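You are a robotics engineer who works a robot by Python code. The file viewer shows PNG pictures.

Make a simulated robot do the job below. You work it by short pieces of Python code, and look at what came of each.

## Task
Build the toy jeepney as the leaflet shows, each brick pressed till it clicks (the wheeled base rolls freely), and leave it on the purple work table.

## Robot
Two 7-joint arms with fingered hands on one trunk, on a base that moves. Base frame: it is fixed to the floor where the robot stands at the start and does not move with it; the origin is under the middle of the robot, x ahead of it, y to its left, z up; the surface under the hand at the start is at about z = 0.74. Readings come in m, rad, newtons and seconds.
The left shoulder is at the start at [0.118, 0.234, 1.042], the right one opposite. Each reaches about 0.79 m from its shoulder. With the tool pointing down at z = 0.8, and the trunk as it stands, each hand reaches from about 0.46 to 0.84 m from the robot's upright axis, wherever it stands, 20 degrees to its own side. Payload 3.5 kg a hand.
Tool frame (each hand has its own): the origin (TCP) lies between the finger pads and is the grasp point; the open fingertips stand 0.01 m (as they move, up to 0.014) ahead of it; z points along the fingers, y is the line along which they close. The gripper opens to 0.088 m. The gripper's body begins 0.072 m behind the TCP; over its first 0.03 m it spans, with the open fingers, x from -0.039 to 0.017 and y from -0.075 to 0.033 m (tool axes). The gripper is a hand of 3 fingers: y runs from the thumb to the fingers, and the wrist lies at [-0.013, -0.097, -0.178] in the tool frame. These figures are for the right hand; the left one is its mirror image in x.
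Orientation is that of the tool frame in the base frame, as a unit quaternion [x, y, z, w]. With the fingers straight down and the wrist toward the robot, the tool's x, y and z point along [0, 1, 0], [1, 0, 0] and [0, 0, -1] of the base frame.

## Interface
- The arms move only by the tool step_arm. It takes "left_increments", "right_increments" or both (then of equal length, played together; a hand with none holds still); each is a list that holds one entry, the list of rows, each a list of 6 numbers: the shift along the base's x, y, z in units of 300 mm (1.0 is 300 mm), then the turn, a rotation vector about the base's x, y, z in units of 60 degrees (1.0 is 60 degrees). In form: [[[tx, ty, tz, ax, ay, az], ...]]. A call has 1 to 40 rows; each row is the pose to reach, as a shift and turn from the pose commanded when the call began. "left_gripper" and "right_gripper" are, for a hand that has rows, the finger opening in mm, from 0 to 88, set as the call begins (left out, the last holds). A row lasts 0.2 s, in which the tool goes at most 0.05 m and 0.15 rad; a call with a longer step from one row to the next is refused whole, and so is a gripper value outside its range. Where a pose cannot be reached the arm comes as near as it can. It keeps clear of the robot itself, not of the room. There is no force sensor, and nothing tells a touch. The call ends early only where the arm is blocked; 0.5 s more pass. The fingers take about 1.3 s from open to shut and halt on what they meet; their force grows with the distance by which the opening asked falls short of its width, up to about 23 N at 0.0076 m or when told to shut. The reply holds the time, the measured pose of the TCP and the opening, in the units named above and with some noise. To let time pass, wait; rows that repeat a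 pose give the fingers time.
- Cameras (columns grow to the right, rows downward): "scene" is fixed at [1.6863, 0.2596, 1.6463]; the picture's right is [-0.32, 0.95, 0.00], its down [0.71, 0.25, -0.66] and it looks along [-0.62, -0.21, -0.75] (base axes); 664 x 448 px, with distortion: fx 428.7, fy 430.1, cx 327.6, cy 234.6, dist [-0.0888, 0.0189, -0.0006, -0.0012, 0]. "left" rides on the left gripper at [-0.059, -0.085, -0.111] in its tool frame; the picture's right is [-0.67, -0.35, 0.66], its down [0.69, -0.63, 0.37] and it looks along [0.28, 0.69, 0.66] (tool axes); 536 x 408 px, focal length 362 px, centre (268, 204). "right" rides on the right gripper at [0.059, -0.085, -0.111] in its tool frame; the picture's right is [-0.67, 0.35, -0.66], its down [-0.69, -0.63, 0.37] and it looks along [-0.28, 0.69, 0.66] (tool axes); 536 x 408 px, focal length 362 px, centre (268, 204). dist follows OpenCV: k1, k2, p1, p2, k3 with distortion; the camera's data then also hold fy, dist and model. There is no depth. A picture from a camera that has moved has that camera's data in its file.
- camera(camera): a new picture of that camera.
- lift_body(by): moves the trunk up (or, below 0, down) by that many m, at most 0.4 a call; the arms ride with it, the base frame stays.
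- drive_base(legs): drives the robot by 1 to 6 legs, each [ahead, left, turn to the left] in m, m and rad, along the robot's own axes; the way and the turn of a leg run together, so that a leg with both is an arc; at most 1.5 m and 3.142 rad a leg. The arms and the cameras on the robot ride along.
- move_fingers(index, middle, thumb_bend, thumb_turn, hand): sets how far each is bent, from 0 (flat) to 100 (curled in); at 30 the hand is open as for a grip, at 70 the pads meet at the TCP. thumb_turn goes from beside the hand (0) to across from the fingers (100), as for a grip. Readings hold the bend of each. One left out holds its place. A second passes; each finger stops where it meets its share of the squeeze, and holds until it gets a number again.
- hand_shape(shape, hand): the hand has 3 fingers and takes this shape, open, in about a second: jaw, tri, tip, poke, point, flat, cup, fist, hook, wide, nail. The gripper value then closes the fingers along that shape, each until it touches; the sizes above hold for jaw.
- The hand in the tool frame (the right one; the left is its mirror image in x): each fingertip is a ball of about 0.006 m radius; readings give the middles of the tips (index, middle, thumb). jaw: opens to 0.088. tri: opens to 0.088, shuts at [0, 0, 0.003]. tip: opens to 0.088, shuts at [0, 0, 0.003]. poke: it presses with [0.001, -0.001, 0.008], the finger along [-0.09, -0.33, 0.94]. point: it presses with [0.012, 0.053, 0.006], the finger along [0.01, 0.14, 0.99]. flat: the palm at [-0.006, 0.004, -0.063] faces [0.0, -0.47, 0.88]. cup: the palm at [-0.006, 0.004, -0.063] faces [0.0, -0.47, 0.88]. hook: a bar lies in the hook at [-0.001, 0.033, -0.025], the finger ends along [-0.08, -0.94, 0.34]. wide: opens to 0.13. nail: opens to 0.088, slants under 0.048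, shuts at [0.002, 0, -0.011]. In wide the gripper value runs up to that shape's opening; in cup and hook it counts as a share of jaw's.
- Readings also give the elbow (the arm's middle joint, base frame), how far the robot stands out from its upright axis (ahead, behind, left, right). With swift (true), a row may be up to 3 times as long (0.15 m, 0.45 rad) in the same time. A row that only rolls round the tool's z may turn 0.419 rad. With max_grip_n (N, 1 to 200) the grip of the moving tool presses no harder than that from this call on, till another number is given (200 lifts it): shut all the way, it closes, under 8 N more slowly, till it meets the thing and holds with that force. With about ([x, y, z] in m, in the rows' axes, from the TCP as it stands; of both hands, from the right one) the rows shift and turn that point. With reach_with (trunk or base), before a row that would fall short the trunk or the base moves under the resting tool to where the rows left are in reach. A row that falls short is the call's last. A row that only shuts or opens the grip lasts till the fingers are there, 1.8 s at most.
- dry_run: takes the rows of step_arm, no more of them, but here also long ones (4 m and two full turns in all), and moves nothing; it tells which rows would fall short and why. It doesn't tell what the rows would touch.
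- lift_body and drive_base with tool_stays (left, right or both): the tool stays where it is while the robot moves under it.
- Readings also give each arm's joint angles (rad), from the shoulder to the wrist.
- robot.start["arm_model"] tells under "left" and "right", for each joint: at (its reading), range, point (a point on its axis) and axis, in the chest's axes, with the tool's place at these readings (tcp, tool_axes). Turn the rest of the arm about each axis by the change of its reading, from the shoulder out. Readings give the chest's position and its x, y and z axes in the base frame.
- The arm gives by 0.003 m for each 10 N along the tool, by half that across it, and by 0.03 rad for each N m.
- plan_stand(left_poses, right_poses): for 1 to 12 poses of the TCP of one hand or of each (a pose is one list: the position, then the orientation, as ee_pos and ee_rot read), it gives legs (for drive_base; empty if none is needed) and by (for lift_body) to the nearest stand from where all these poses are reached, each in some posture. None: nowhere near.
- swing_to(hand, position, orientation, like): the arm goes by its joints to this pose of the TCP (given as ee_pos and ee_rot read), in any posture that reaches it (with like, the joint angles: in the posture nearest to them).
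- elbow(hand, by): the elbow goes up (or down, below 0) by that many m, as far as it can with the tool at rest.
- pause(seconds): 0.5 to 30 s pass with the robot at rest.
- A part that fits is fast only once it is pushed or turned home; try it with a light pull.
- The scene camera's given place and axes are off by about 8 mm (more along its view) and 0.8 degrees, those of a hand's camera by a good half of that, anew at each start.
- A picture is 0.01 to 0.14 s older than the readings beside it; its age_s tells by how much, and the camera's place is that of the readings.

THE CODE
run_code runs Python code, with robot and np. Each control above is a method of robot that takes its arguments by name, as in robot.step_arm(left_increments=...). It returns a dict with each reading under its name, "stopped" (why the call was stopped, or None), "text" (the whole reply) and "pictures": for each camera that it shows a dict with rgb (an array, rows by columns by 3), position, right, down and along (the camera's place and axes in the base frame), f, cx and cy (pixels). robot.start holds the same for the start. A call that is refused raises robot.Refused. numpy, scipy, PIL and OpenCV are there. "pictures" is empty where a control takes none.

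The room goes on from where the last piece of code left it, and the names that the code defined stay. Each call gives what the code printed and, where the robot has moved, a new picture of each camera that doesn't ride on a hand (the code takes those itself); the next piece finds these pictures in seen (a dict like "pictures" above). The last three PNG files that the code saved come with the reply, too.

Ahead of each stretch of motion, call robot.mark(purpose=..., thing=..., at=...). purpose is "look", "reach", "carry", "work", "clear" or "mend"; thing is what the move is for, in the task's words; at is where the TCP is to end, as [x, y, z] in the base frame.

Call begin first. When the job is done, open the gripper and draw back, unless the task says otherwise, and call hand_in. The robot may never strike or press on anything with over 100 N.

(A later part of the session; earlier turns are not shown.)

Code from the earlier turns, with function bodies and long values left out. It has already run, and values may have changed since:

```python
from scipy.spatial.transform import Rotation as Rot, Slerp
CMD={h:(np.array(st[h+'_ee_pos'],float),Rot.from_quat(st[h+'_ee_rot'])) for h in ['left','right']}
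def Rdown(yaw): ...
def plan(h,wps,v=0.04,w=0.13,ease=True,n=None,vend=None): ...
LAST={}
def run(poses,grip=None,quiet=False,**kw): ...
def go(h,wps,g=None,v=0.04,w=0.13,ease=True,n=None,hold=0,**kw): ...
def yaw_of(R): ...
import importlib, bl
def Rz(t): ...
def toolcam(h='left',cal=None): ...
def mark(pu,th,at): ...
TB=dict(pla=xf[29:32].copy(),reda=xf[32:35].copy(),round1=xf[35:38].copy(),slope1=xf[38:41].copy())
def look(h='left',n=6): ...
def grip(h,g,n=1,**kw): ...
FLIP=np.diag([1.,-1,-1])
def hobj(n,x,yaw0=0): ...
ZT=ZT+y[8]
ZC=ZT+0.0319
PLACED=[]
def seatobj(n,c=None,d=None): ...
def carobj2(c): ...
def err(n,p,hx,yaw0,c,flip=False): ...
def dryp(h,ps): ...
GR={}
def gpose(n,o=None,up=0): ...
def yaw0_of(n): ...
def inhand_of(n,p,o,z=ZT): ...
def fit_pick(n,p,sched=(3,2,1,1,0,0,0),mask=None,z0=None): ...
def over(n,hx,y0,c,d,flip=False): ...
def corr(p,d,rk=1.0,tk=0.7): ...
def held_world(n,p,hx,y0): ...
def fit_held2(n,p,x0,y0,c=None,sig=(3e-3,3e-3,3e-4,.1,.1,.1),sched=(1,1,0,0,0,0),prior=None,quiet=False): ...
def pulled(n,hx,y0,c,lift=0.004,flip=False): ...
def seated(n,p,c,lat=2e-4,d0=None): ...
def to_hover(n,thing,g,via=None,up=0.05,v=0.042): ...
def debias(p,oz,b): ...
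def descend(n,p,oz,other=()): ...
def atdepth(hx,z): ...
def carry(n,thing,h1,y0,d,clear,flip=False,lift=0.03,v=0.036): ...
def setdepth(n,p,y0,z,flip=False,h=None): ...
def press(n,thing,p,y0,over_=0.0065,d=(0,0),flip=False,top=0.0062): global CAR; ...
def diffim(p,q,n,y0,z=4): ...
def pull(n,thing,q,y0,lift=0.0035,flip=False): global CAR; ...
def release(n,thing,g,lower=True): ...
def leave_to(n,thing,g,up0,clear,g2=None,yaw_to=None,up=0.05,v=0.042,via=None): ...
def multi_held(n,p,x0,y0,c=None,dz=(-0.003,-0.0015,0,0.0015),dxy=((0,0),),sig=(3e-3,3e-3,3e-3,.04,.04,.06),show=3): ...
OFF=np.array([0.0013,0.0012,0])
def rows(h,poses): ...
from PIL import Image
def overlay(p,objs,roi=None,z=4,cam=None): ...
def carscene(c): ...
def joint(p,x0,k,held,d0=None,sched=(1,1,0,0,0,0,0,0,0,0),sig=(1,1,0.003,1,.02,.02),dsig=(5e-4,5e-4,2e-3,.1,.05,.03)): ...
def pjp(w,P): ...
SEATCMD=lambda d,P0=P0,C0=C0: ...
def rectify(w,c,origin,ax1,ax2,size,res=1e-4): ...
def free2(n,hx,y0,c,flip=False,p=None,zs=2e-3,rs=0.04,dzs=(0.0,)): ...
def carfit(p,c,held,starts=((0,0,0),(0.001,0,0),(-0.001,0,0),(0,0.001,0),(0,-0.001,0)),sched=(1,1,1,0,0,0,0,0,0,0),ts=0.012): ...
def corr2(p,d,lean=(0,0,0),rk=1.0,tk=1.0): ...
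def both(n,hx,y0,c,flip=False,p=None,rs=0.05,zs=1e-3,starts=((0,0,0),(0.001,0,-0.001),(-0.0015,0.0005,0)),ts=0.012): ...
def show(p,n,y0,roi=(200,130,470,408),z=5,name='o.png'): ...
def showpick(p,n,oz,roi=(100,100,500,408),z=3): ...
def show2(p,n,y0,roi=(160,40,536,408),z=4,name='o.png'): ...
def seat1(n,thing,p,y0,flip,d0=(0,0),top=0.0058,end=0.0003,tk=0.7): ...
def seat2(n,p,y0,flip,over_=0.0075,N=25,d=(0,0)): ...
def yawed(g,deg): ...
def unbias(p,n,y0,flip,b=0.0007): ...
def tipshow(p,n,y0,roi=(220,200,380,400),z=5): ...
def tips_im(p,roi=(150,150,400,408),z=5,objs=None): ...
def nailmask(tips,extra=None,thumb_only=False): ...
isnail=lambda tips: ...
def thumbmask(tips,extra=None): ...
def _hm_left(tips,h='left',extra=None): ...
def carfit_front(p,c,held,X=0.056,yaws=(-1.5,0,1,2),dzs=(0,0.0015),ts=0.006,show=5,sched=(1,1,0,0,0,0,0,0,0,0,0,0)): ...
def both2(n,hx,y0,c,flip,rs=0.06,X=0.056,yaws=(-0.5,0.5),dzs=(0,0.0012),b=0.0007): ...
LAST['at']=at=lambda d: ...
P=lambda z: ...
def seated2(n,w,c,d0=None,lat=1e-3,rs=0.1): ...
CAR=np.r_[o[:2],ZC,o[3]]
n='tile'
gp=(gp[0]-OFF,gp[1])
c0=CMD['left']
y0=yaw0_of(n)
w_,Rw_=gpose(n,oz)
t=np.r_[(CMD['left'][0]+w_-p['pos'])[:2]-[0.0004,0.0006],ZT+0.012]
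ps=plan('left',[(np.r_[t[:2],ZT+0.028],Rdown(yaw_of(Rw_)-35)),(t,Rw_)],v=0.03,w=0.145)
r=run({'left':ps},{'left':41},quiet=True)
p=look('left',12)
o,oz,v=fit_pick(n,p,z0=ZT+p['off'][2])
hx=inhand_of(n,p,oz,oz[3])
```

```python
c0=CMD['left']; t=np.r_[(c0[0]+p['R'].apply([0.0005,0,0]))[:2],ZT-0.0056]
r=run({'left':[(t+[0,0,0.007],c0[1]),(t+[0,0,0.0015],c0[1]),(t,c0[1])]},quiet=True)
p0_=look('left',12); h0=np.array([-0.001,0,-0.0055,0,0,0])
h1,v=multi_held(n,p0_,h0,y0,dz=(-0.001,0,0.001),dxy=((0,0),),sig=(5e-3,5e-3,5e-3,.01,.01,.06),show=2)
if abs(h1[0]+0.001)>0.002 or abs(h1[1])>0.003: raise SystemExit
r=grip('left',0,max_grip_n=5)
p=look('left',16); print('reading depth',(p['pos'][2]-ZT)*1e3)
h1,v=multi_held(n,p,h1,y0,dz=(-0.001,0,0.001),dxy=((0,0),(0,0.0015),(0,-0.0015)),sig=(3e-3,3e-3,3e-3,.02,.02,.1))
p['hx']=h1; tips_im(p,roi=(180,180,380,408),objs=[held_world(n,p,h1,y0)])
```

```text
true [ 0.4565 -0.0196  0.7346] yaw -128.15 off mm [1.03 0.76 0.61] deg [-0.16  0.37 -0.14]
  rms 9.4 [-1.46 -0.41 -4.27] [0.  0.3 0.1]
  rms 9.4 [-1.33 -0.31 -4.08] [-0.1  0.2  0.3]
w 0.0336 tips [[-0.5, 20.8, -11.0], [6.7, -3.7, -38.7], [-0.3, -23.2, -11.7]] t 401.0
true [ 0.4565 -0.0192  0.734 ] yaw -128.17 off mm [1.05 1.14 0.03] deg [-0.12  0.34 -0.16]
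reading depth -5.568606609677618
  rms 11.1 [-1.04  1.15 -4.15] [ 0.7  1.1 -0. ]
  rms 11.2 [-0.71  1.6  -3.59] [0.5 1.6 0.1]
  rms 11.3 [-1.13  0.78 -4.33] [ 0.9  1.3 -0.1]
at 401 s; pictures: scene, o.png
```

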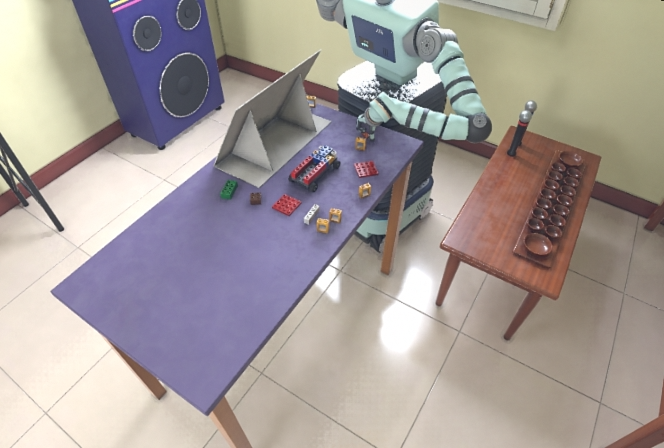

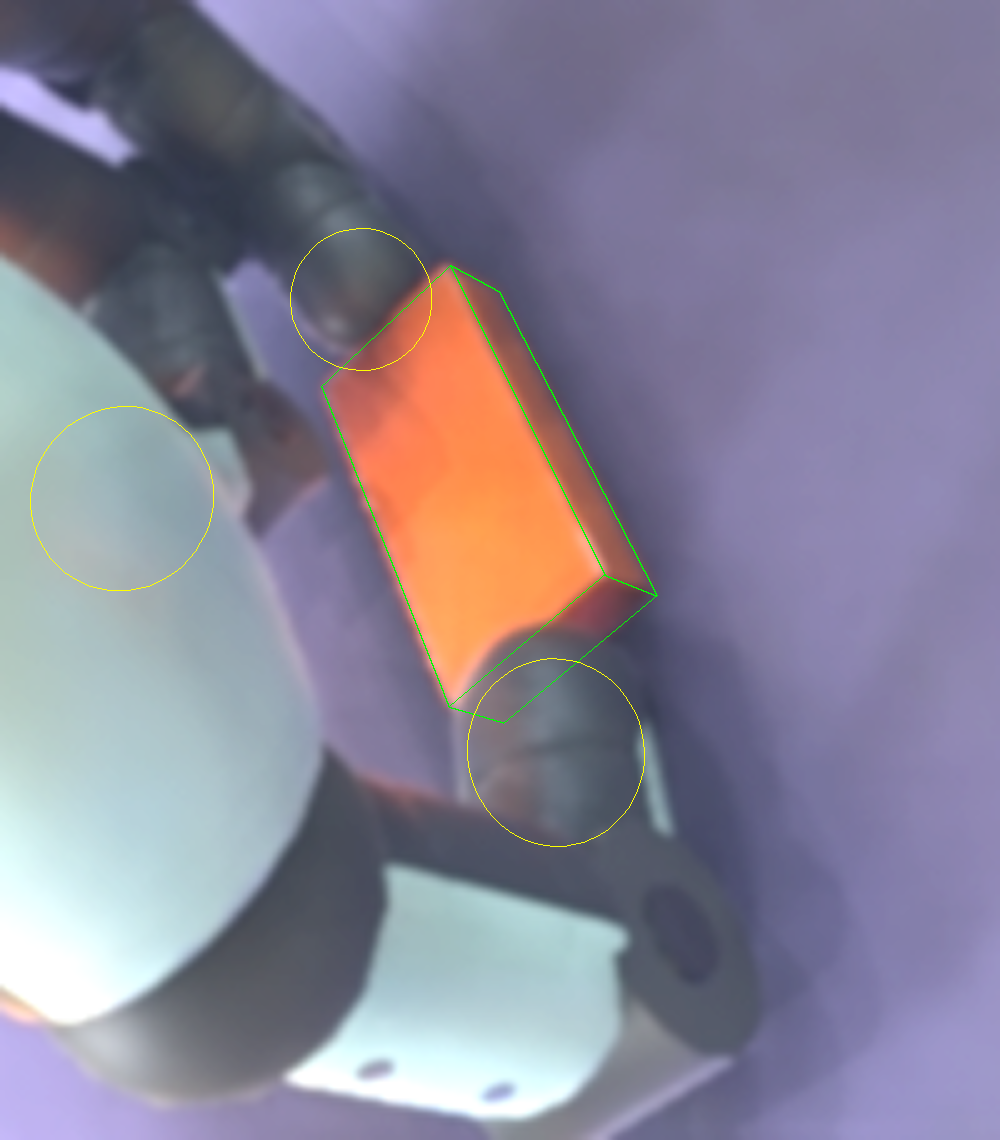

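```python
c0=CMD['left']; mark('carry','orange tile',seatobj(n)[2])
r=run({'left':[(c0[0]+[0,0,z],c0[1]) for z in (0.0008,0.0014,0.0019,0.0024,0.004,0.009,0.016)]},quiet=True); print(r['left_grip_width'],(np.array(r['left_fingertips'])*1e3).round(1).tolist())
p=look('left',16)
def wide_held(n,p,h,y0,c=None,zs=(-0.002,0,0.002,0.004),tl=((0,0),(-6,0),(-6,8),(-6,-8),(0,15)),show=4,sz=5e-3):
    R_=[]
    for z in zs:
        for a in tl:
            x,v=fit_held2(n,p,np.r_[np.array(h[:3])+[0,0,z],np.radians(a),h[5]],y0,c,sig=(5e-3,5e-3,sz,.3,.3,.1),sched=(3,2,1,1,0,0,0,0,0,0),quiet=True); R_.append((v.rms,x))
    R_.sort(key=lambda t:t[0])
    for r_,x in R_[:show]: print(round(r_,1),(x[:3]*1e3).round(2),np.degrees(x[3:]).round(1))
    return R_[0][1]
h2=wide_held(n,p,h1,y0); p['hx']=h2; tips_im(p,roi=(180,180,380,408),objs=[held_world(n,p,h2,y0)])
```

```text
0.0266 [[-1.9, 19.1, -9.9], [7.5, -2.0, -46.4], [-1.0, -21.2, -10.2]]
true [ 0.4555 -0.0182  0.7498] yaw -128.18 off mm [ 0.07  2.15 -0.26] deg [ 0.04  0.31 -0.18]
11.1 [-1.08  0.94 -2.12] [-0.9  7.9  0.1]
11.1 [-0.75  1.58 -1.35] [-2.   5.7  0.6]
11.1 [-0.8   1.55 -1.44] [-2.1  5.6  0.6]
11.1 [-0.75  1.62 -1.37] [-2.   5.9  0.6]
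at 403 s; pictures: scene, o.png
```

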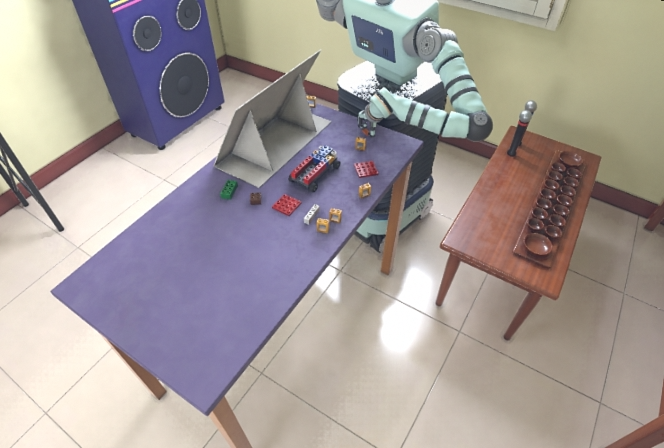

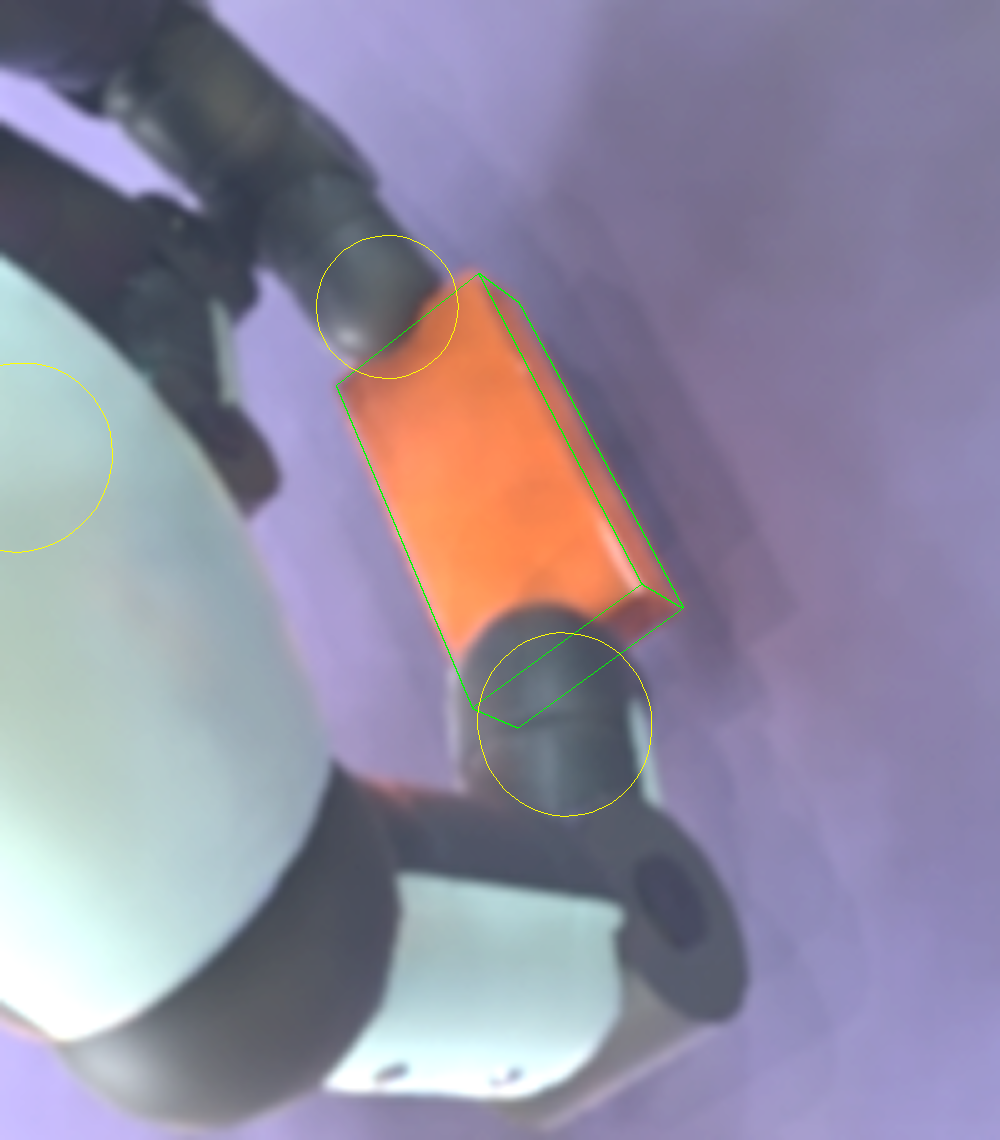

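```python
hraw=np.r_[-0.00095,0.0012,-0.0018,np.radians([-1.5,7,0.3])]; h1=atdepth(hraw,-0.0031); flip=True
print(yaw_of(over(n,h1,y0,CAR,(0,0,0),flip)[1]))
r=carry(n,'orange tile',h1,y0,(0,0,0.0095),0.812,flip=flip,lift=0.022,v=0.026)
p,u=both2(n,hraw,y0,CAR,flip,X=0.072,b=0.0012); show2(p,n,y0,roi=(170,150,440,408),z=5)
```

```text
-105.06813630857923
11 every row is in reach
0.0264 [1.084, 1.019, -0.682, 1.747, 2.119, -1.501, -0.098] None
true [ 0.6393 -0.0992  0.8027] yaw -105.23 off mm [ 2.87  2.14 -0.63] deg [ 0.14  0.23 -0.15]
  car [ 707.9  -118.41  770.74] [164.83   0.25  -0.47] rms 18.0 seat [638.64 -99.51 796.93]
  car [ 707.89 -118.38  770.76] [164.82   0.22  -0.5 ] rms 18.0 seat [638.65 -99.49 796.99]
  car [ 707.89 -118.41  770.95] [164.8    0.27  -0.37] rms 18.0 seat [638.61 -99.46 797.02]
held tile [-1.2   0.62 -1.93] deg [-3.   2.2  0.9] sd [0.14 0.23 0.26] [0.6 0.6 0.3] rms 14.1
off seat (car axes) mm [0.47 0.26 7.83] deg [ 1.2 -4.6 -0.6]
unbiased off seat (car axes) mm [ 0.93 -0.55  9.12] deg [ 1.2 -4.6 -0.6]
at 406 s; pictures: scene, o.png
```

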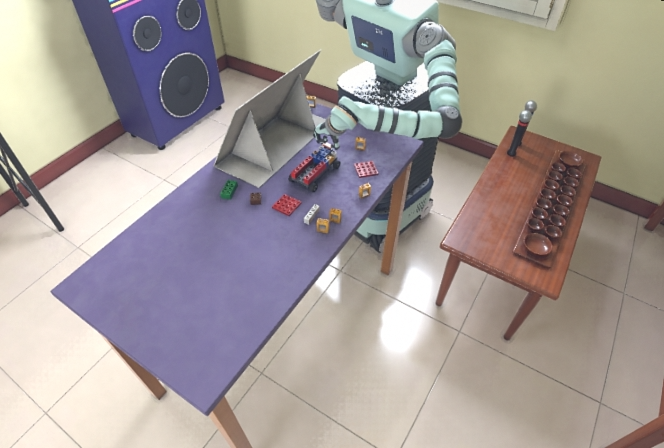

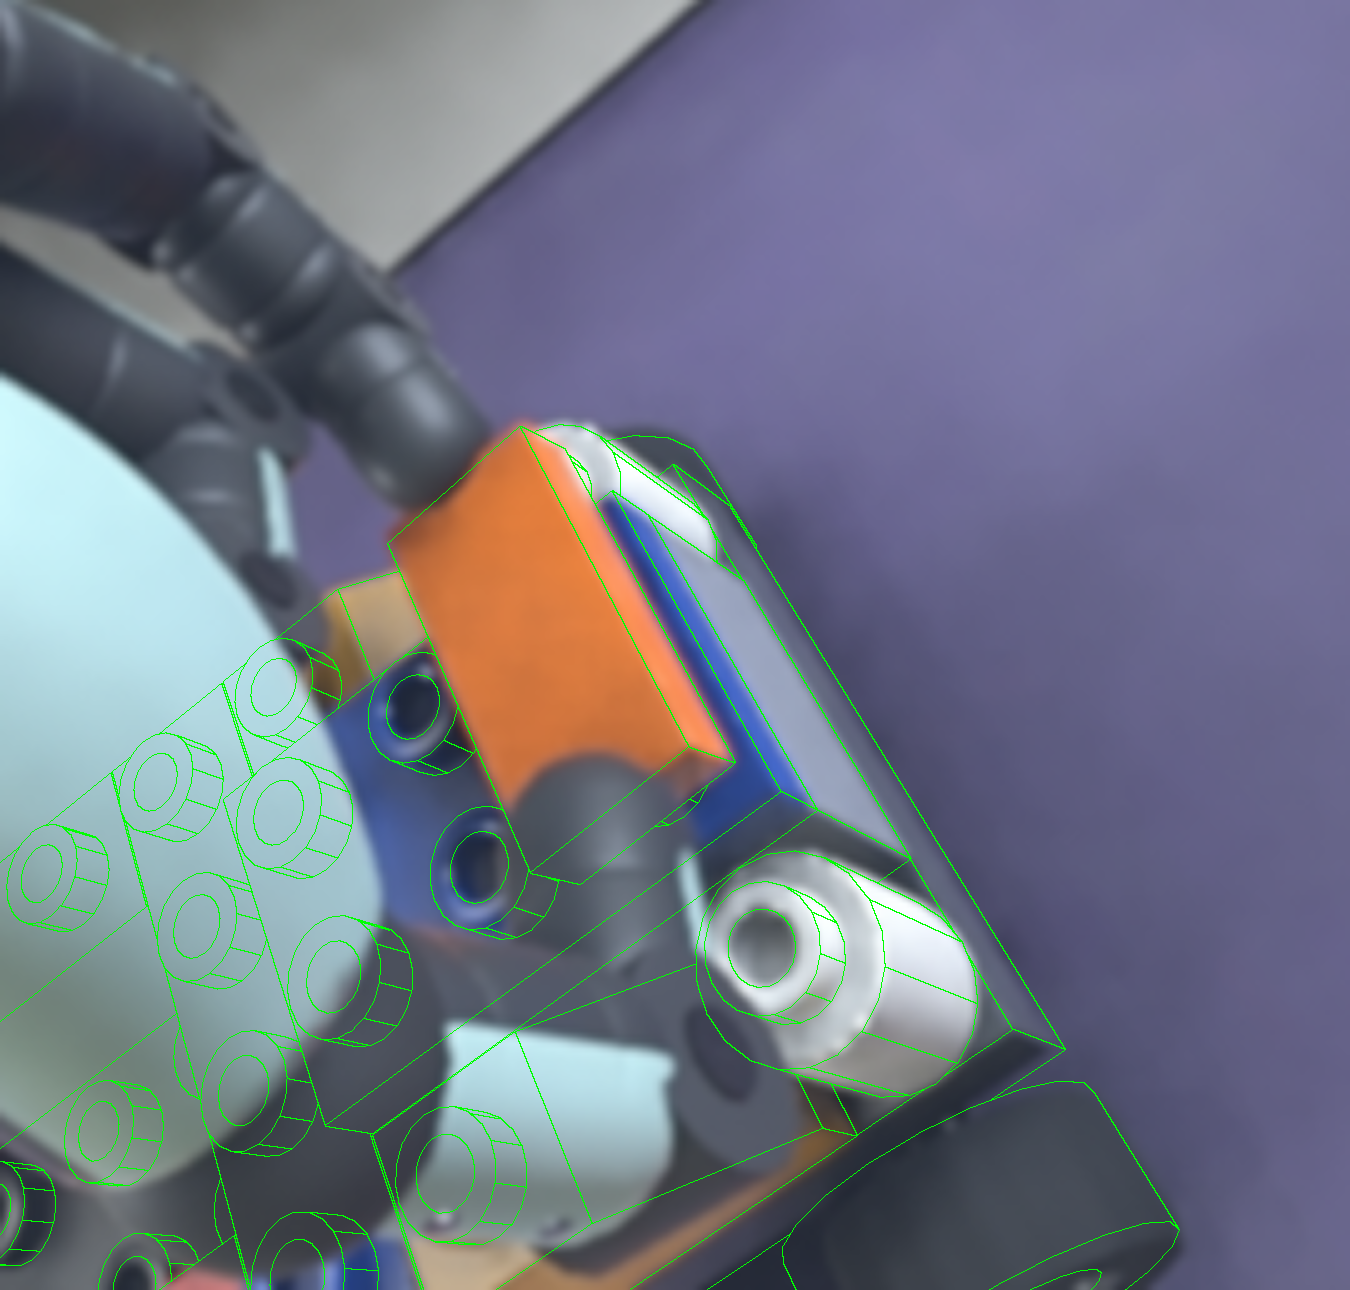

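```python
_nail0=nailmask
def nailmask(tips,extra=None,thumb_only=False):
    if not thumb_only: return _nail0(tips,extra)
    t2=[list(tips[0]),tips[1],tips[2]]; t2[0][1]+=0.0022; t2[0][2]-=0.0012
    return _nail0(t2,extra)
h2=wide_held(n,p,hraw,y0,p['car'],zs=(-0.002,0,0.002),tl=((-2,2),(-2,8),(-5,5)),show=9)
p['hx']=h2; err(n,p,h2,y0,p['car'],flip); u=unbias(p,n,y0,flip,0.0012)
a_,b_=overlay(p,[held_world(n,p,h2,y0)],roi=(230,215,340,335),z=8); Image.fromarray(np.hstack([a_,b_])).save('o.png')
```

```text
14.4 [-1.24  0.45 -2.02] [-2.7  2.   0.7]
14.4 [-1.23  0.57 -1.97] [-3.1  2.   0.9]
14.5 [-1.17  0.62 -1.89] [-3.1  2.1  0.9]
14.5 [-1.15  0.68 -1.83] [-3.1  2.1  0.9]
14.5 [-1.23  0.56 -1.96] [-3.   2.   0.8]
14.5 [-1.26  0.52 -2.  ] [-3.1  1.8  0.8]
14.5 [-1.14  0.73 -1.81] [-3.3  2.2  0.9]
14.6 [-1.13  0.69 -1.86] [-3.1  2.5  0.9]
15.2 [-0.66  1.24 -1.43] [-2.9  7.5  0.5]
off seat (car axes) mm [0.5  0.09 7.93] deg [ 0.9 -4.8 -0.5]
unbiased off seat (car axes) mm [ 0.96 -0.72  9.22] deg [ 0.9 -4.8 -0.5]
at 406 s; pictures: o.png
```

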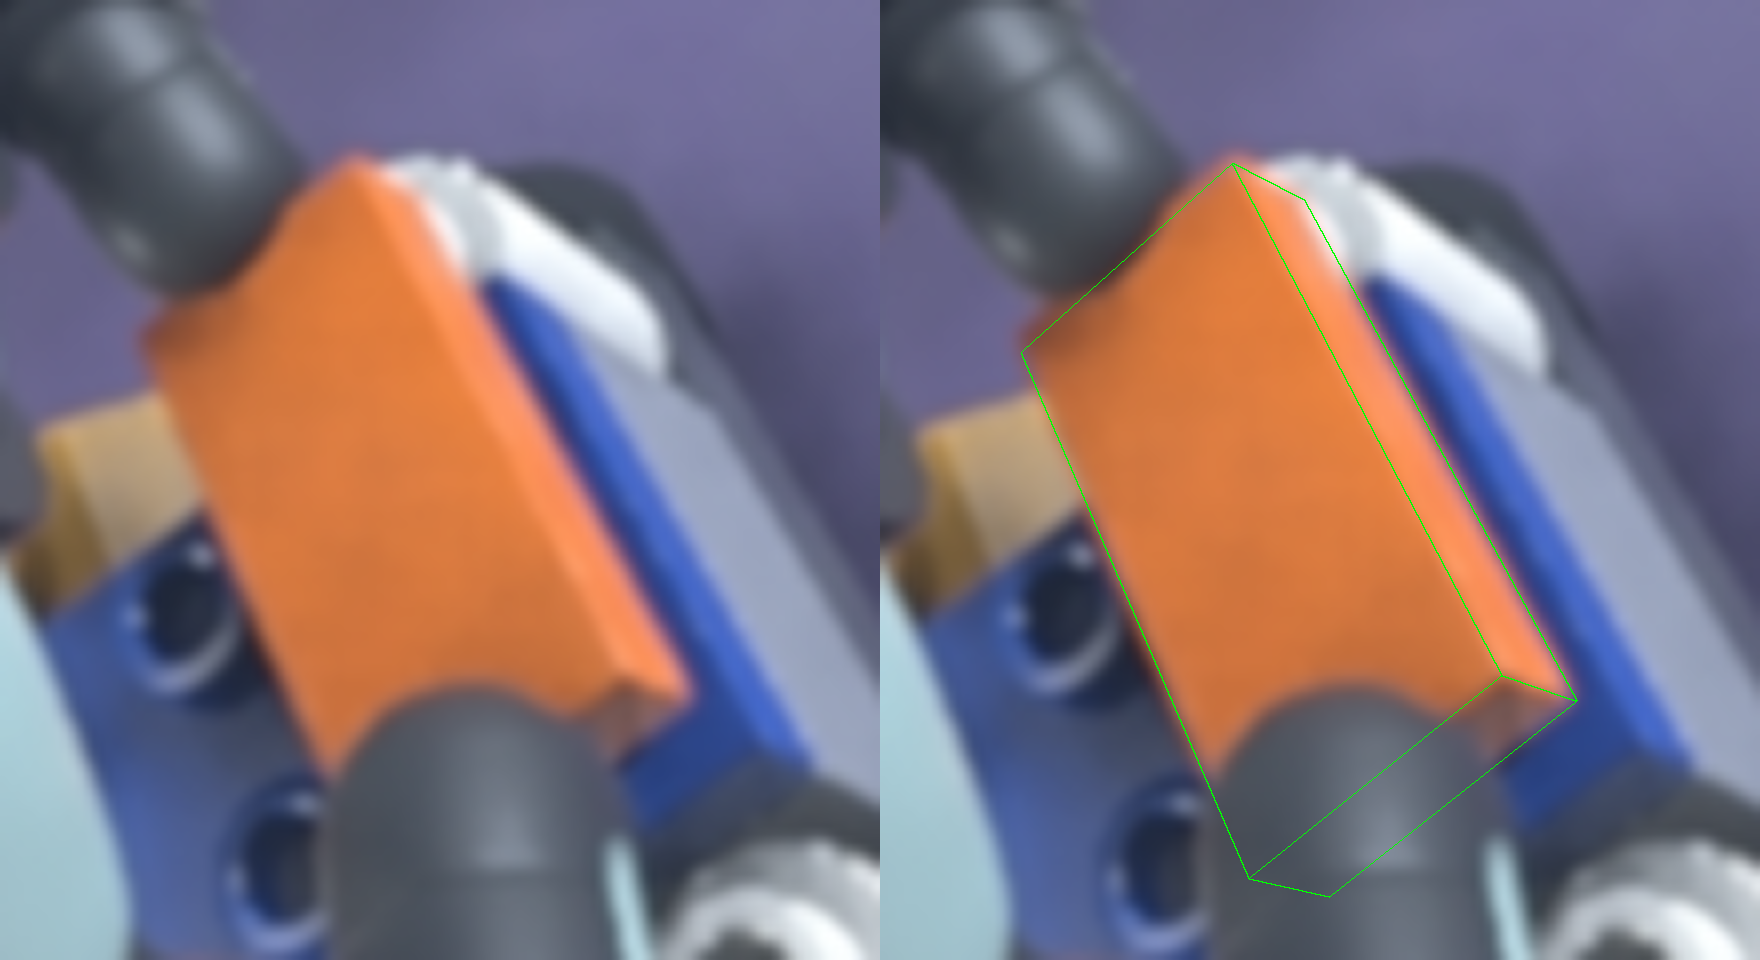

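```python
from scipy.optimize import least_squares
def corners_fit(n,y0,h0,pts,lines,half,H,sig=(2e-3,2e-3,1e-3,.1,.1,.05)):
    tc=toolcam('left')
    def P_(x,sx,sy,top):
        _,_,ph,Rh=hobj(n,x,y0); c_=ph+Rh@(Rz(-np.radians(y0))@FLIP.T@np.array([sx*half[0],sy*half[1],0])+np.array([0,0,H*top])); return bl.proj3(tc,c_)[0]
    def res(x):
        r_=[(P_(x,*k)-np.array(u_))/0.4 for k,u_ in pts]
        for ka,kb,u_ in lines:
            a_,b_=P_(x,*ka),P_(x,*kb); d_=(b_-a_)/np.linalg.norm(b_-a_); w_=np.array(u_)-a_; r_.append([(d_[0]*w_[1]-d_[1]*w_[0])/0.3])
        return np.r_[np.concatenate(r_),(x-h0)/np.array(sig)]
    s=least_squares(res,h0,x_scale=[1e-3]*3+[0.01]*3); print((s.x[:3]*1e3).round(2),np.degrees(s.x[3:]).round(1),'res',s.fun.round(1)); return s.x
U=lambda x,y,z=8,o=(230,215):((x+0.5)/z-0.5+o[0],(y+0.5)/z-0.5+o[1])
tc=toolcam('left'); print(bl.proj3(tc,hobj(n,h2,y0)[2]+hobj(n,h2,y0)[3]@np.array([0.0159,0.0079,0.0064])),U(1232-880,163),U(1021-880,352),U(1501-880,675))
pts=[((1,1,1),U(133,335)),((-1,1,1),U(357,148)),((-1,1,0),U(417,193)),((-1,-1,1),U(622,672)),((-1,-1,0),U(696,694))]
lines=[((1,1,1),(1,-1,1),U(325,772)),((1,1,1),(1,-1,1),U(205,500)),((-1,-1,0),(1,-1,0),U(615,762)),((-1,-1,0),(-1,1,0),U(560,440))]
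for z in (-0.002,-0.0032):
    hm=corners_fit(n,y0,atdepth(hraw,z),pts,lines,(0.0078,0.0158),0.0063); err(n,p,hm,y0,p['car'],flip)
```

```text
[[307.3    298.8916]] (273.5625, 234.9375) (247.1875, 258.5625) (307.1875, 298.9375)
[-2.01 -0.06 -3.55] [-3.8  3.9  1.2] res [ 0.6  0.3 -1.1  1.1  1.3 -1.1  1.6 -0.3 -0.1  1.  -0.2  0.5 -1.4  1.2 -0.5 -0.6 -1.6 -0.4 -0.5  0.3]
off seat (car axes) mm [ 1.09 -0.37  9.56] deg [ 2.  -2.9 -1. ]
[-2.18 -0.3  -3.86] [-3.5  3.8  1.1] res [ 0.6  0.4 -1.2  0.9  1.4 -1.2  1.6 -0.5  0.1  0.9 -0.5  0.3 -1.2  1.  -0.3 -0.3 -0.7 -0.4 -0.6  0.3]
off seat (car axes) mm [ 1.22 -0.59  9.9 ] deg [ 1.8 -3.  -0.9]
at 406 s; pictures: none, as the robot has not moved
```

```python
u['e']=np.array([1.0,-0.55,9.5])*1e-3; u['a']=np.radians([1.4,-3.2,-0.8]); CAR=np.r_[p['car'][:2],ZC,p['car'][3]]
g=corr(u,[0,0,0.0062],tk=1); r=go('left',[g],n=2,quiet=True); print(r['left_grip_width'])
p,u=both2(n,h2,y0,p['car'],flip,X=0.072,b=0.0014)
a_,b_=overlay(p,carscene(p['car'])+[held_world(n,p,p['hx'],y0)],roi=(230,215,340,335),z=8); Image.fromarray(np.hstack([a_,b_])).save('o.png')
```

```text
0.0264
true [ 0.6408 -0.0988  0.7992] yaw -104.11 off mm [ 3.39  3.32 -0.95] deg [0.01 0.04 0.04]
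  car [ 707.96 -118.31  770.51] [164.71   0.28  -0.38] rms 17.7 seat [638.7  -99.25 796.58]
  car [ 707.9  -118.13  770.76] [164.73   0.26  -0.43] rms 17.8 seat [638.65 -99.11 796.89]
  car [ 707.91 -118.03  770.94] [164.77   0.25  -0.35] rms 17.9 seat [638.62 -99.05 796.98]
held tile [-1.28  0.64 -2.11] deg [-3.6  2.2  1. ] sd [0.16 0.25 0.27] [0.6 0.9 0.3] rms 12.3
off seat (car axes) mm [-0.78 -0.22  4.76] deg [ 0.5 -1.2  0.3]
unbiased off seat (car axes) mm [-0.13 -1.12  6.26] deg [ 0.5 -1.2  0.3]
at 406 s; pictures: scene, o.png
```

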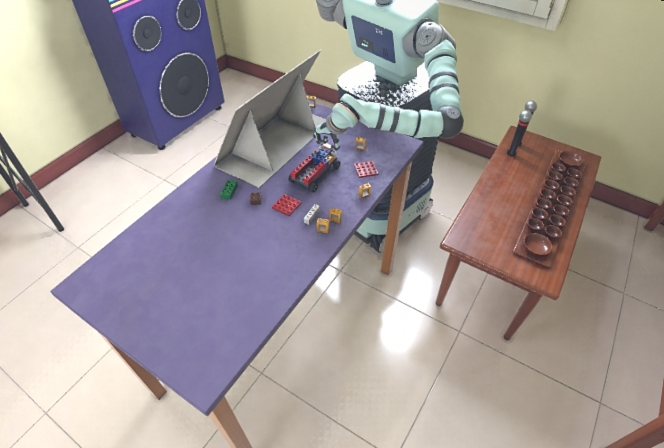

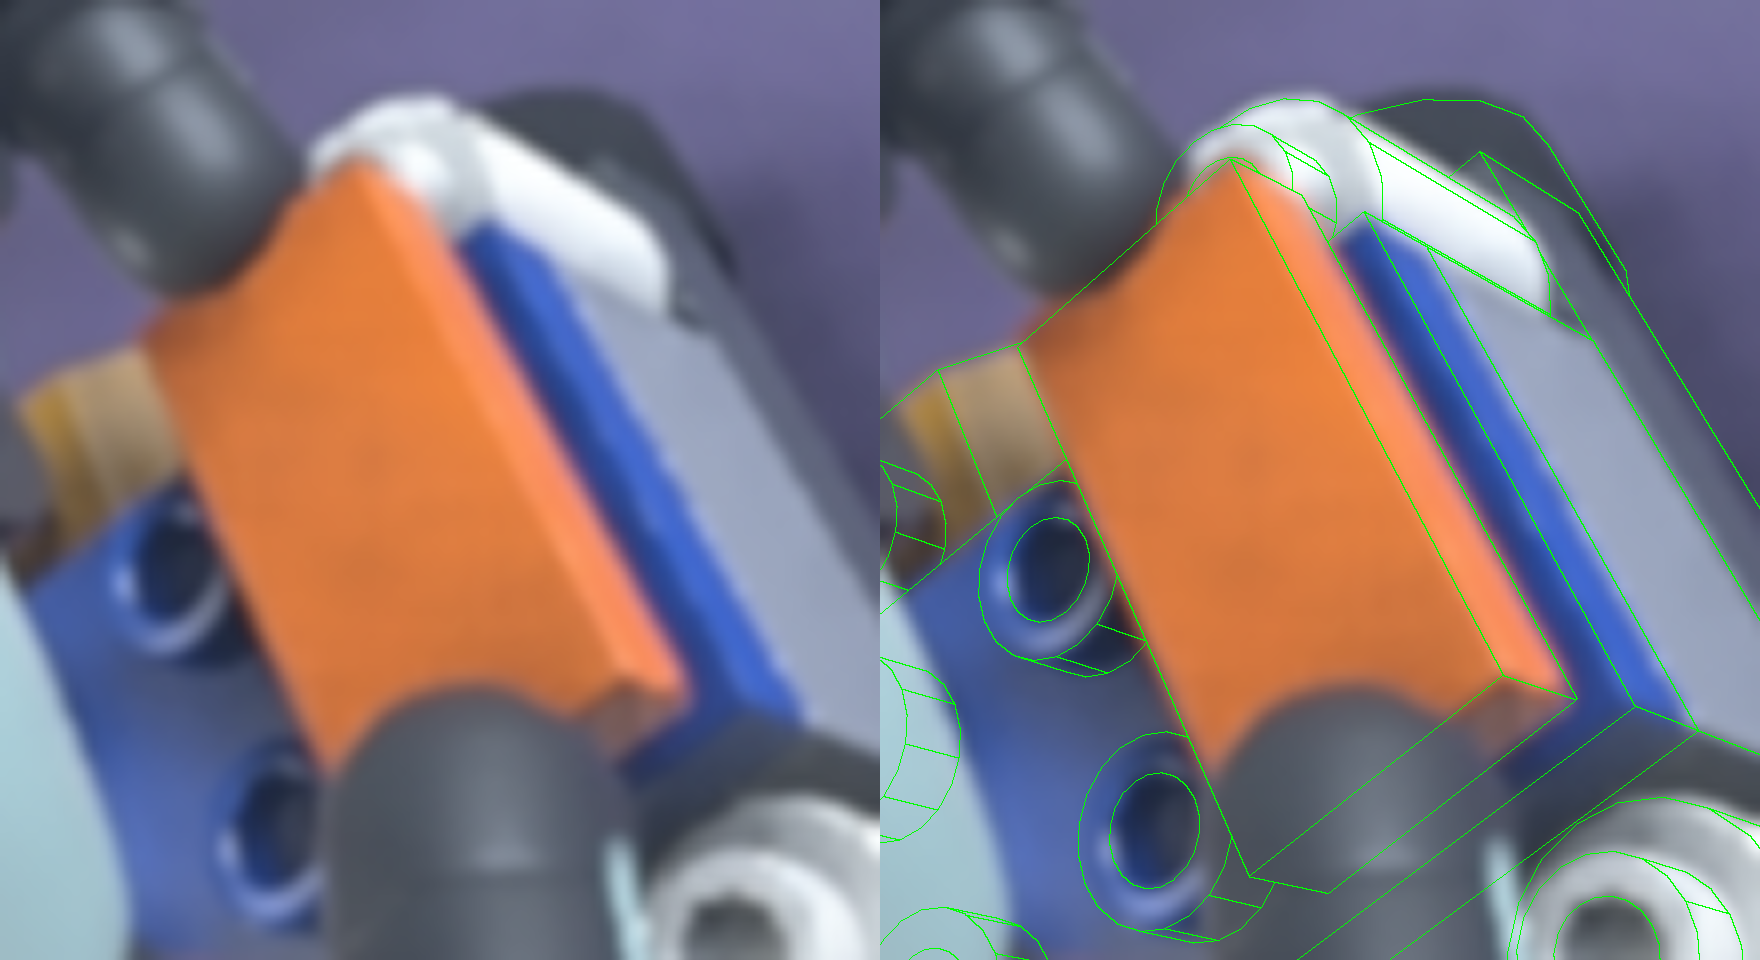

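```python
u['e']=np.array([-0.4,-0.5,6.0])*1e-3
ref=corr(u,[0,0,0],tk=0.0,rk=0.0); Rc=Rz(u['car'][3]); LAST['at']=at=lambda d:(ref[0]+Rc@np.array(d),ref[1])
W=[at(d) for d in ([0,0,0.0052],[0,0,0.0035],[0,0,0.0018])]
mark('work','orange tile',at([0,0,0])[0]); r=run({'left':W},quiet=True); print(r['left_grip_width'],r['stopped'])
q,u=both2(n,p['hx'],y0,p['car'],flip,X=0.072,b=0.0014)
a_,b_=overlay(q,carscene(q['car'])+[held_world(n,q,q['hx'],y0)],roi=(230,215,340,335),z=8); Image.fromarray(np.hstack([a_,b_])).save('o.png')
```

```text
0.0264 None
true [ 0.639  -0.1007  0.7959] yaw -104.18 off mm [ 2.1   1.74 -0.04] deg [-0.04 -0.01 -0.03]
  car [ 705.59 -119.46  770.22] [164.72   0.16  -0.45] rms 19.8 seat [ 636.35 -100.46  796.38]
  car [ 705.58 -119.59  770.29] [164.64   0.28  -0.38] rms 19.8 seat [ 636.35 -100.44  796.37]
  car [ 705.58 -119.41  770.25] [164.7    0.15  -0.49] rms 19.9 seat [ 636.36 -100.41  796.46]
held tile [-3.18  0.09 -3.39] deg [-5.1 -8.8 -0.3] sd [0.18 0.22 0.28] [0.5 0.6 0.3] rms 12.1
off seat (car axes) mm [ 0.32 -0.11  3.09] deg [  2.2 -12.1   1.9]
unbiased off seat (car axes) mm [ 0.95 -1.02  4.58] deg [  2.2 -12.1   1.9]
at 407 s; pictures: scene, o.png
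```

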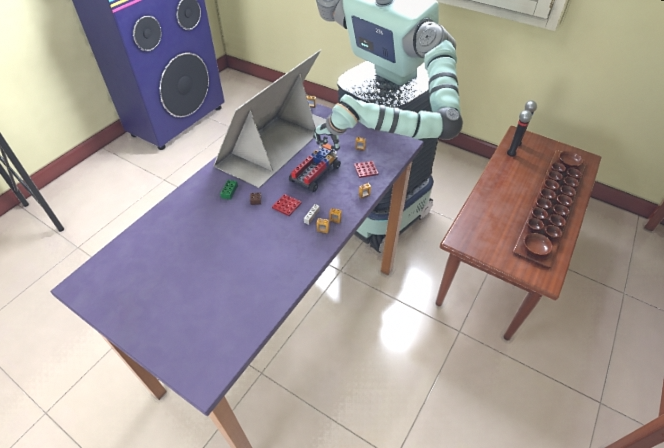

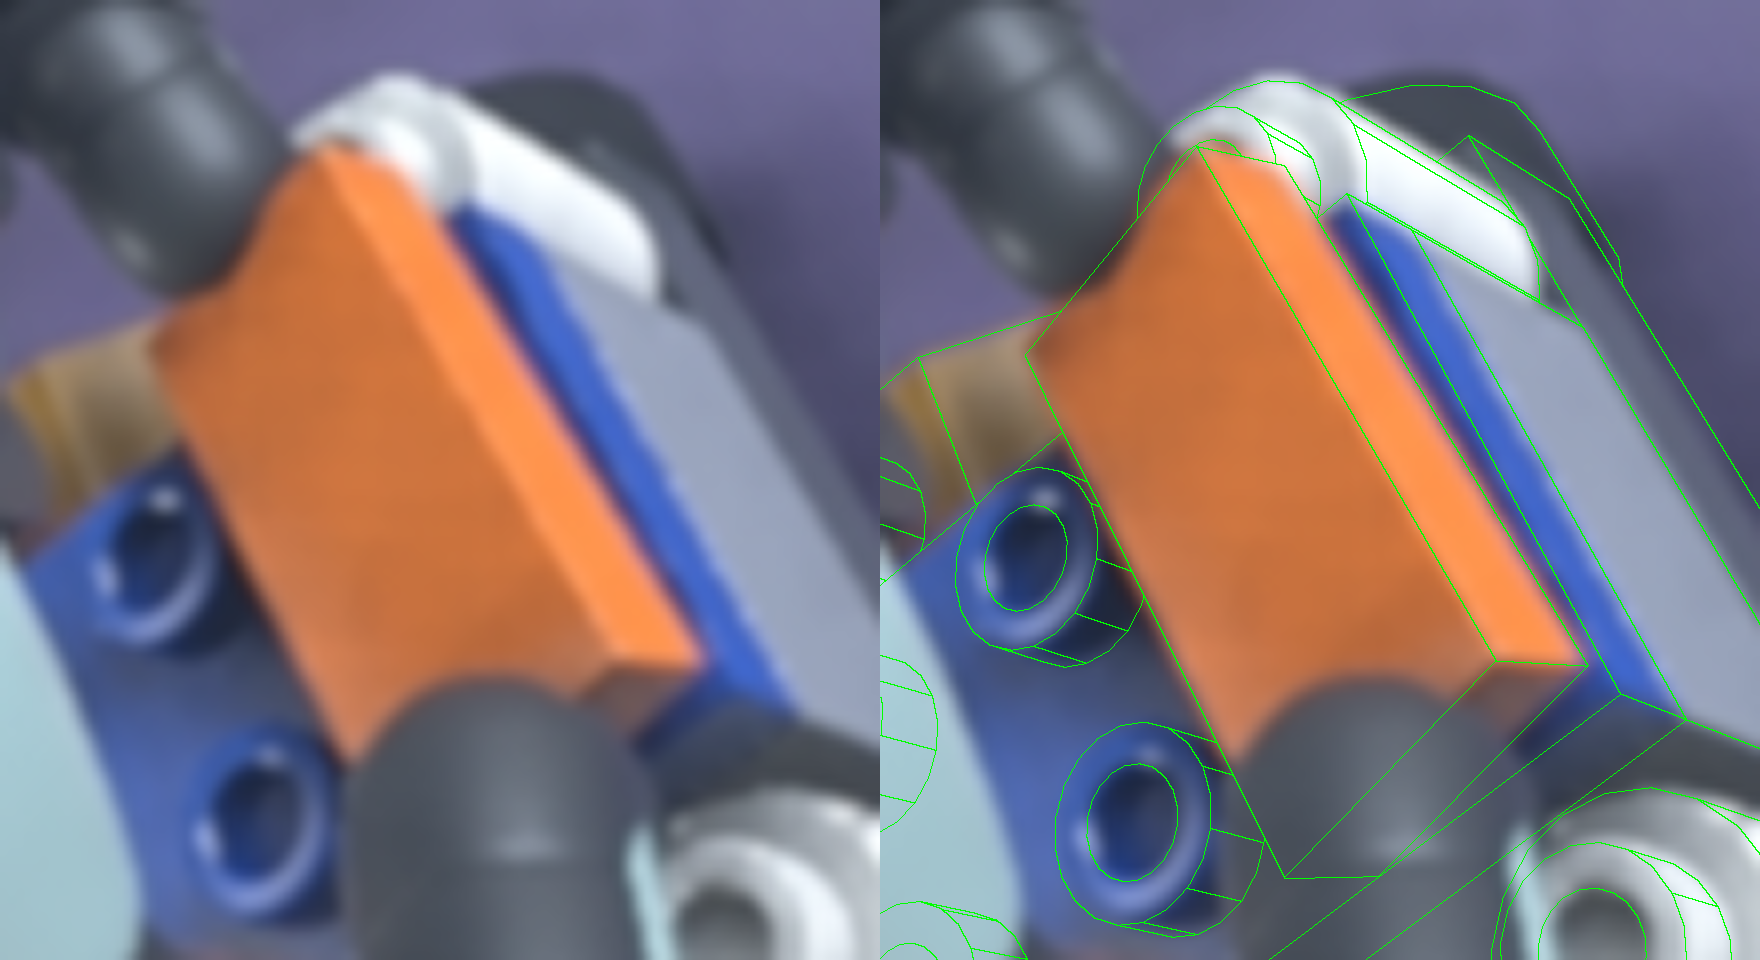

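```python
c0=CMD['left']; CAR=np.r_[q['car'][:2],ZC,q['car'][3]]
ctr=c0[0]+q['R'].apply(q['hx'][:3]); Rl=Rdown(np.degrees(CAR[3])+90); txy=(ctr+Rl.apply([-0.0005,0.0,0]))[:2]
mark('clear','orange tile',np.r_[txy,0.81]); half=Rot.from_rotvec((Rl*c0[1].inv()).as_rotvec()*0.5)*c0[1]
r=run({'left':[(c0[0]+[0,0,0.0008],c0[1]),(c0[0]+[0,0,0.002],c0[1]),(c0[0]+[0,0,0.008],half),P(0.810)]},{'left':38},quiet=True)
w=look('left',16)
o,objs=seated2(n,w,CAR,np.r_[0,0.0,0.003,np.radians([0,-12,0])],rs=0.3)
a_,b_=overlay(w,objs,roi=(250,215,360,335),z=8); Image.fromarray(np.hstack([a_,b_])).save('o.png')
```

```text
true [ 0.6357 -0.0988  0.809 ] yaw -104.97 off mm [ 2.21  3.13 -0.96] deg [-0.1   0.06  0.32]
car [ 706.26 -117.95  770.22] [164.7    0.66  -0.47] tile [0.15 0.1  3.25] [ 3.8 -8.7  0.9] rms 18.6
at 410 s; pictures: scene, o.png
```

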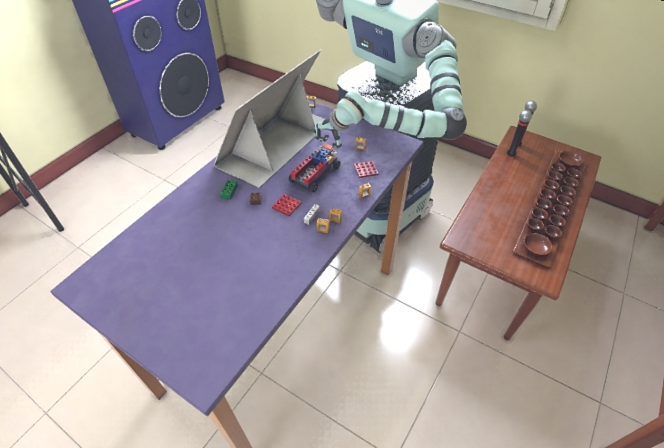

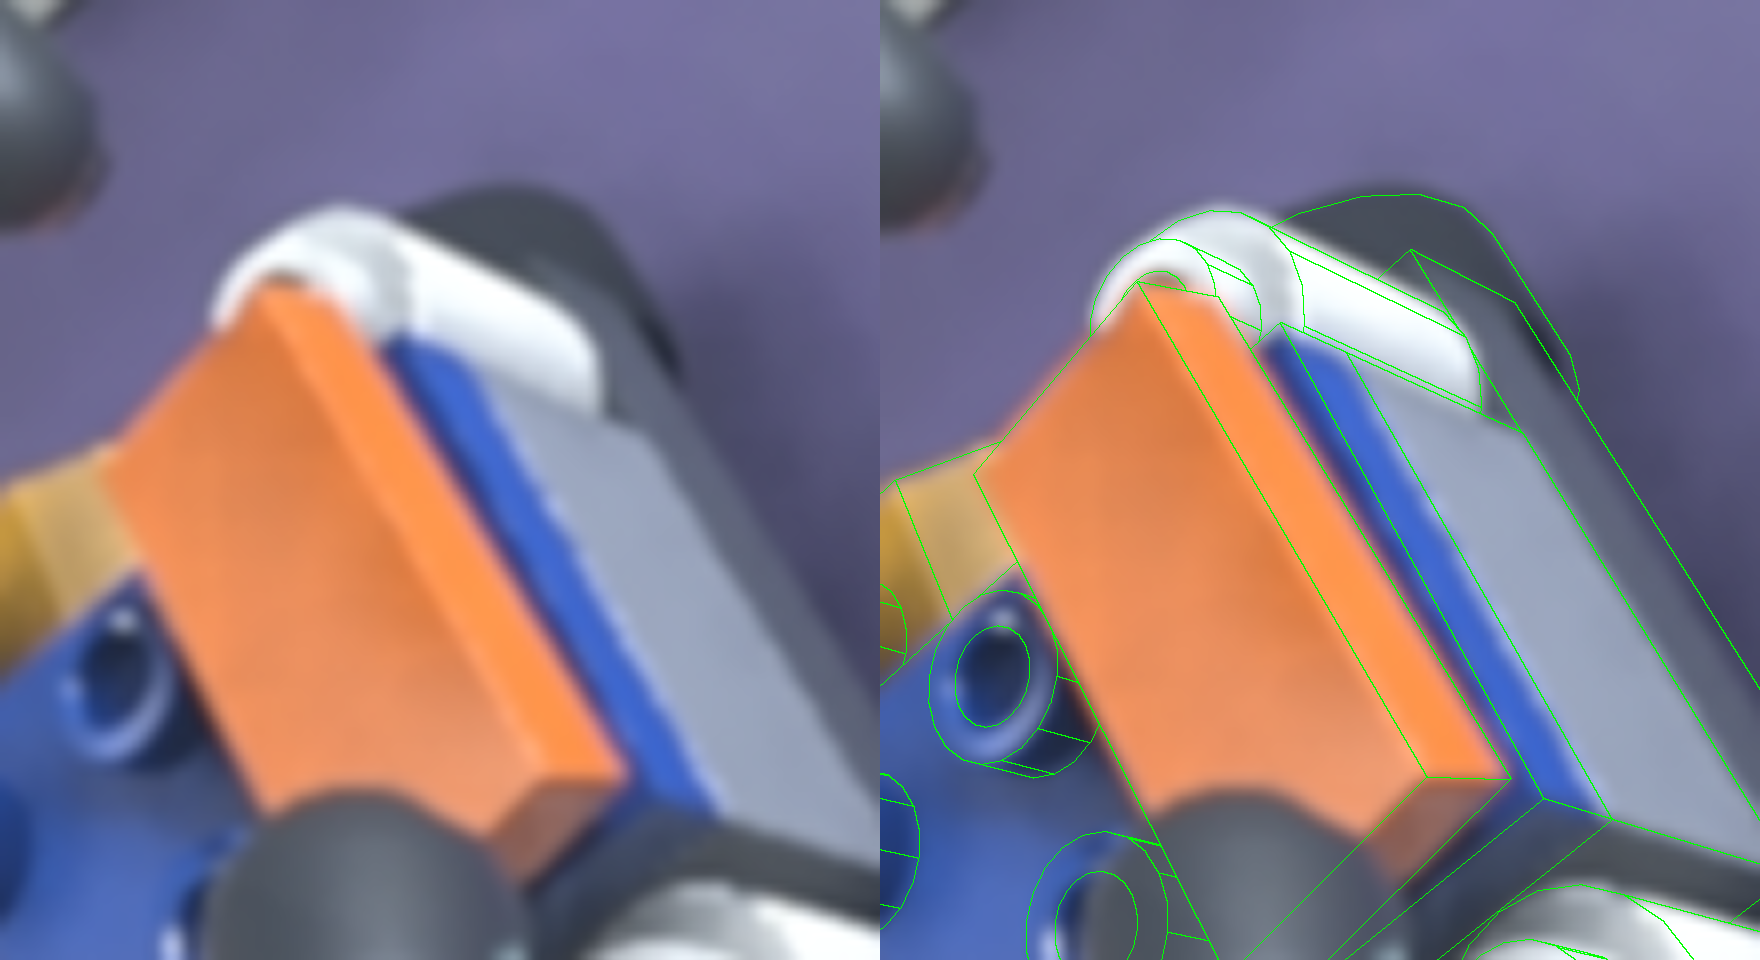

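```python
g_=bl.KINDS['base'] if not callable(bl.KINDS['base']) else bl.KINDS['base']()
print(type(g_),len(g_))
def summ(x,d=0):
    if isinstance(x,np.ndarray) and x.ndim==2 and x.shape[1]==3: return (x.min(0)*1e3).round(1).tolist(),(x.max(0)*1e3).round(1).tolist()
    if isinstance(x,(list,tuple)) and d<2: return [summ(y,d+1) for y in x[:2]]
    return str(type(x))
G_=bl.geom('base'); print(type(G_),len(G_))
try:
    for k in list(G_)[:10]: print(str(summ(k))[:260])
except Exception as ex: print(ex)
print(str(g_)[:600])
```

```text
<class 'tuple'> 3
Traceback (most recent call last):
  File "code299", line 7, in <module>
    G_=bl.geom('base'); print(type(G_),len(G_))
TypeError: geom() missing 1 required positional argument: 'l'
at 410 s; pictures: none, as the robot has not moved
```

```python
print(type(bl.G), list(bl.G.keys())[:20] if isinstance(bl.G,dict) else '')
print(str(bl.KINDS)[:900])
G_=bl.G['base']; print(type(G_),len(G_))
for k in list(G_)[:8]: print(str(summ(k))[:260])
```

```text
<class 'dict'> ['P', 'H', 'hs', 'rs', 'ri', 'gap', 'bt', 'wr', 'wz', 'wx', 'wy0', 'wy1', 'lip', 'wf', 'wt', 'wb']
{'b2x3': (3, 2, 1), 'b1x4': (4, 1, 1), 'b1x6': (6, 1, 1), 'p2x3': (3, 2, 0.3333333333333333), 'tile': (2, 1, 0.3333333333333333), 'p4x4': (4, 4, 0.3333333333333333), 'b2x4': (4, 2, 1), 'b2x2': (2, 2, 1), 'round': (1, 1, 1), 'slope': (2, 1, 1), 'win2': (2, 1, 2), 'win4': (4, 1, 2), 'base': (10, 4, 0)}
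Traceback (most recent call last):
  File "code300", line 3, in <module>
    G_=bl.G['base']; print(type(G_),len(G_))
       ~~~~^^^^^^^^
KeyError: 'base'
at 410 s; pictures: none, as the robot has not moved
```

```python
print(bl.G)
```

```text
{'P': 0.016, 'H': 0.0192, 'hs': 0.0045, 'rs': 0.00475, 'ri': 0.00275, 'gap': 0.0001, 'bt': 0.0128, 'wr': 0.0158, 'wz': -0.0196, 'wx': 0.0624, 'wy0': 0.0332, 'wy1': 0.0455, 'lip': 0.0068, 'wf': 0.005, 'wt': 0.008, 'wb': 0.006}
at 410 s; pictures: none, as the robot has not moved
```

```python
c=o[:6]; CAR=np.r_[c[:2],ZC,c[3]]; Rc=Rz(c[3]); offw=w['off']
Tp=c[:3]+Rc@[0.0735,0.001,0]; Ip=c[:3]+Rc@[0.040,0.008,0]; ya=np.degrees(np.arctan2(*(Ip-Tp)[1::-1])); print(ya,np.linalg.norm(Ip-Tp))
Rp=Rdown(ya)*Rot.from_euler('x',3.5,degrees=True); print('index lower by',(Rp.apply([0,-0.017,0])-Rp.apply([0,0.017,0]))[2])
mid=(Tp+Ip)/2-Rp.apply([-0.0012,-0.0005,-0.008])-[0.0019,0.0024,0]; txy=mid[:2]; P=lambda z:(np.r_[txy,z],Rp)
ps=plan('left',[(np.r_[txy,0.8085],Rot.from_rotvec((Rp*CMD['left'][1].inv()).as_rotvec()*0.85)*CMD['left'][1]),P(0.8055)],v=0.03,w=0.145); print(len(ps),dryp('left',ps))
mark('work','orange tile',np.r_[txy,0.797]); r=run({'left':ps},{'left':22},quiet=True); print(r['left_grip_width'],(np.array(r['left_fingertips'])*1e3).round(1).tolist())
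w=look('left',16)
o,objs=seated2(n,w,np.r_[CAR[:2]+[0,0],ZC-0.001,CAR[3]],o[6:],rs=0.3)
def tips_car(w,c):
    _,_,pc,Rc_=carobj2(c); return np.array([Rc_.T@(w['pos']+w['R'].apply(t_)-pc) for t_ in w['tips']])
print((tips_car(w,o[:6])*1e3).round(1)); tips_im(w,roi=(170,150,440,408),objs=objs)
```

```text
-27.09825056789954 0.03422352991729515
index lower by 0.0020756503441851345
11 every row is in reach
0.0225 [[-2.2, 17.1, -10.5], [7.5, -3.3, -38.4], [-0.4, -18.2, -11.1]]
true [ 0.65   -0.1075  0.8052] yaw -27.01 off mm [ 1.    1.16 -0.33] deg [-0.15 -0.17  0.09]
car [ 707.38 -118.9   771.73] [164.94   0.15   0.02] tile [ 0.33 -0.18  3.48] [ 3.7 -9.4  0.7] rms 21.7
[[41.5  9.8 42.9]
 [57.9 -3.5 72. ]
 [75.6  0.8 45.6]]
at 412 s; pictures: scene, o.png
```

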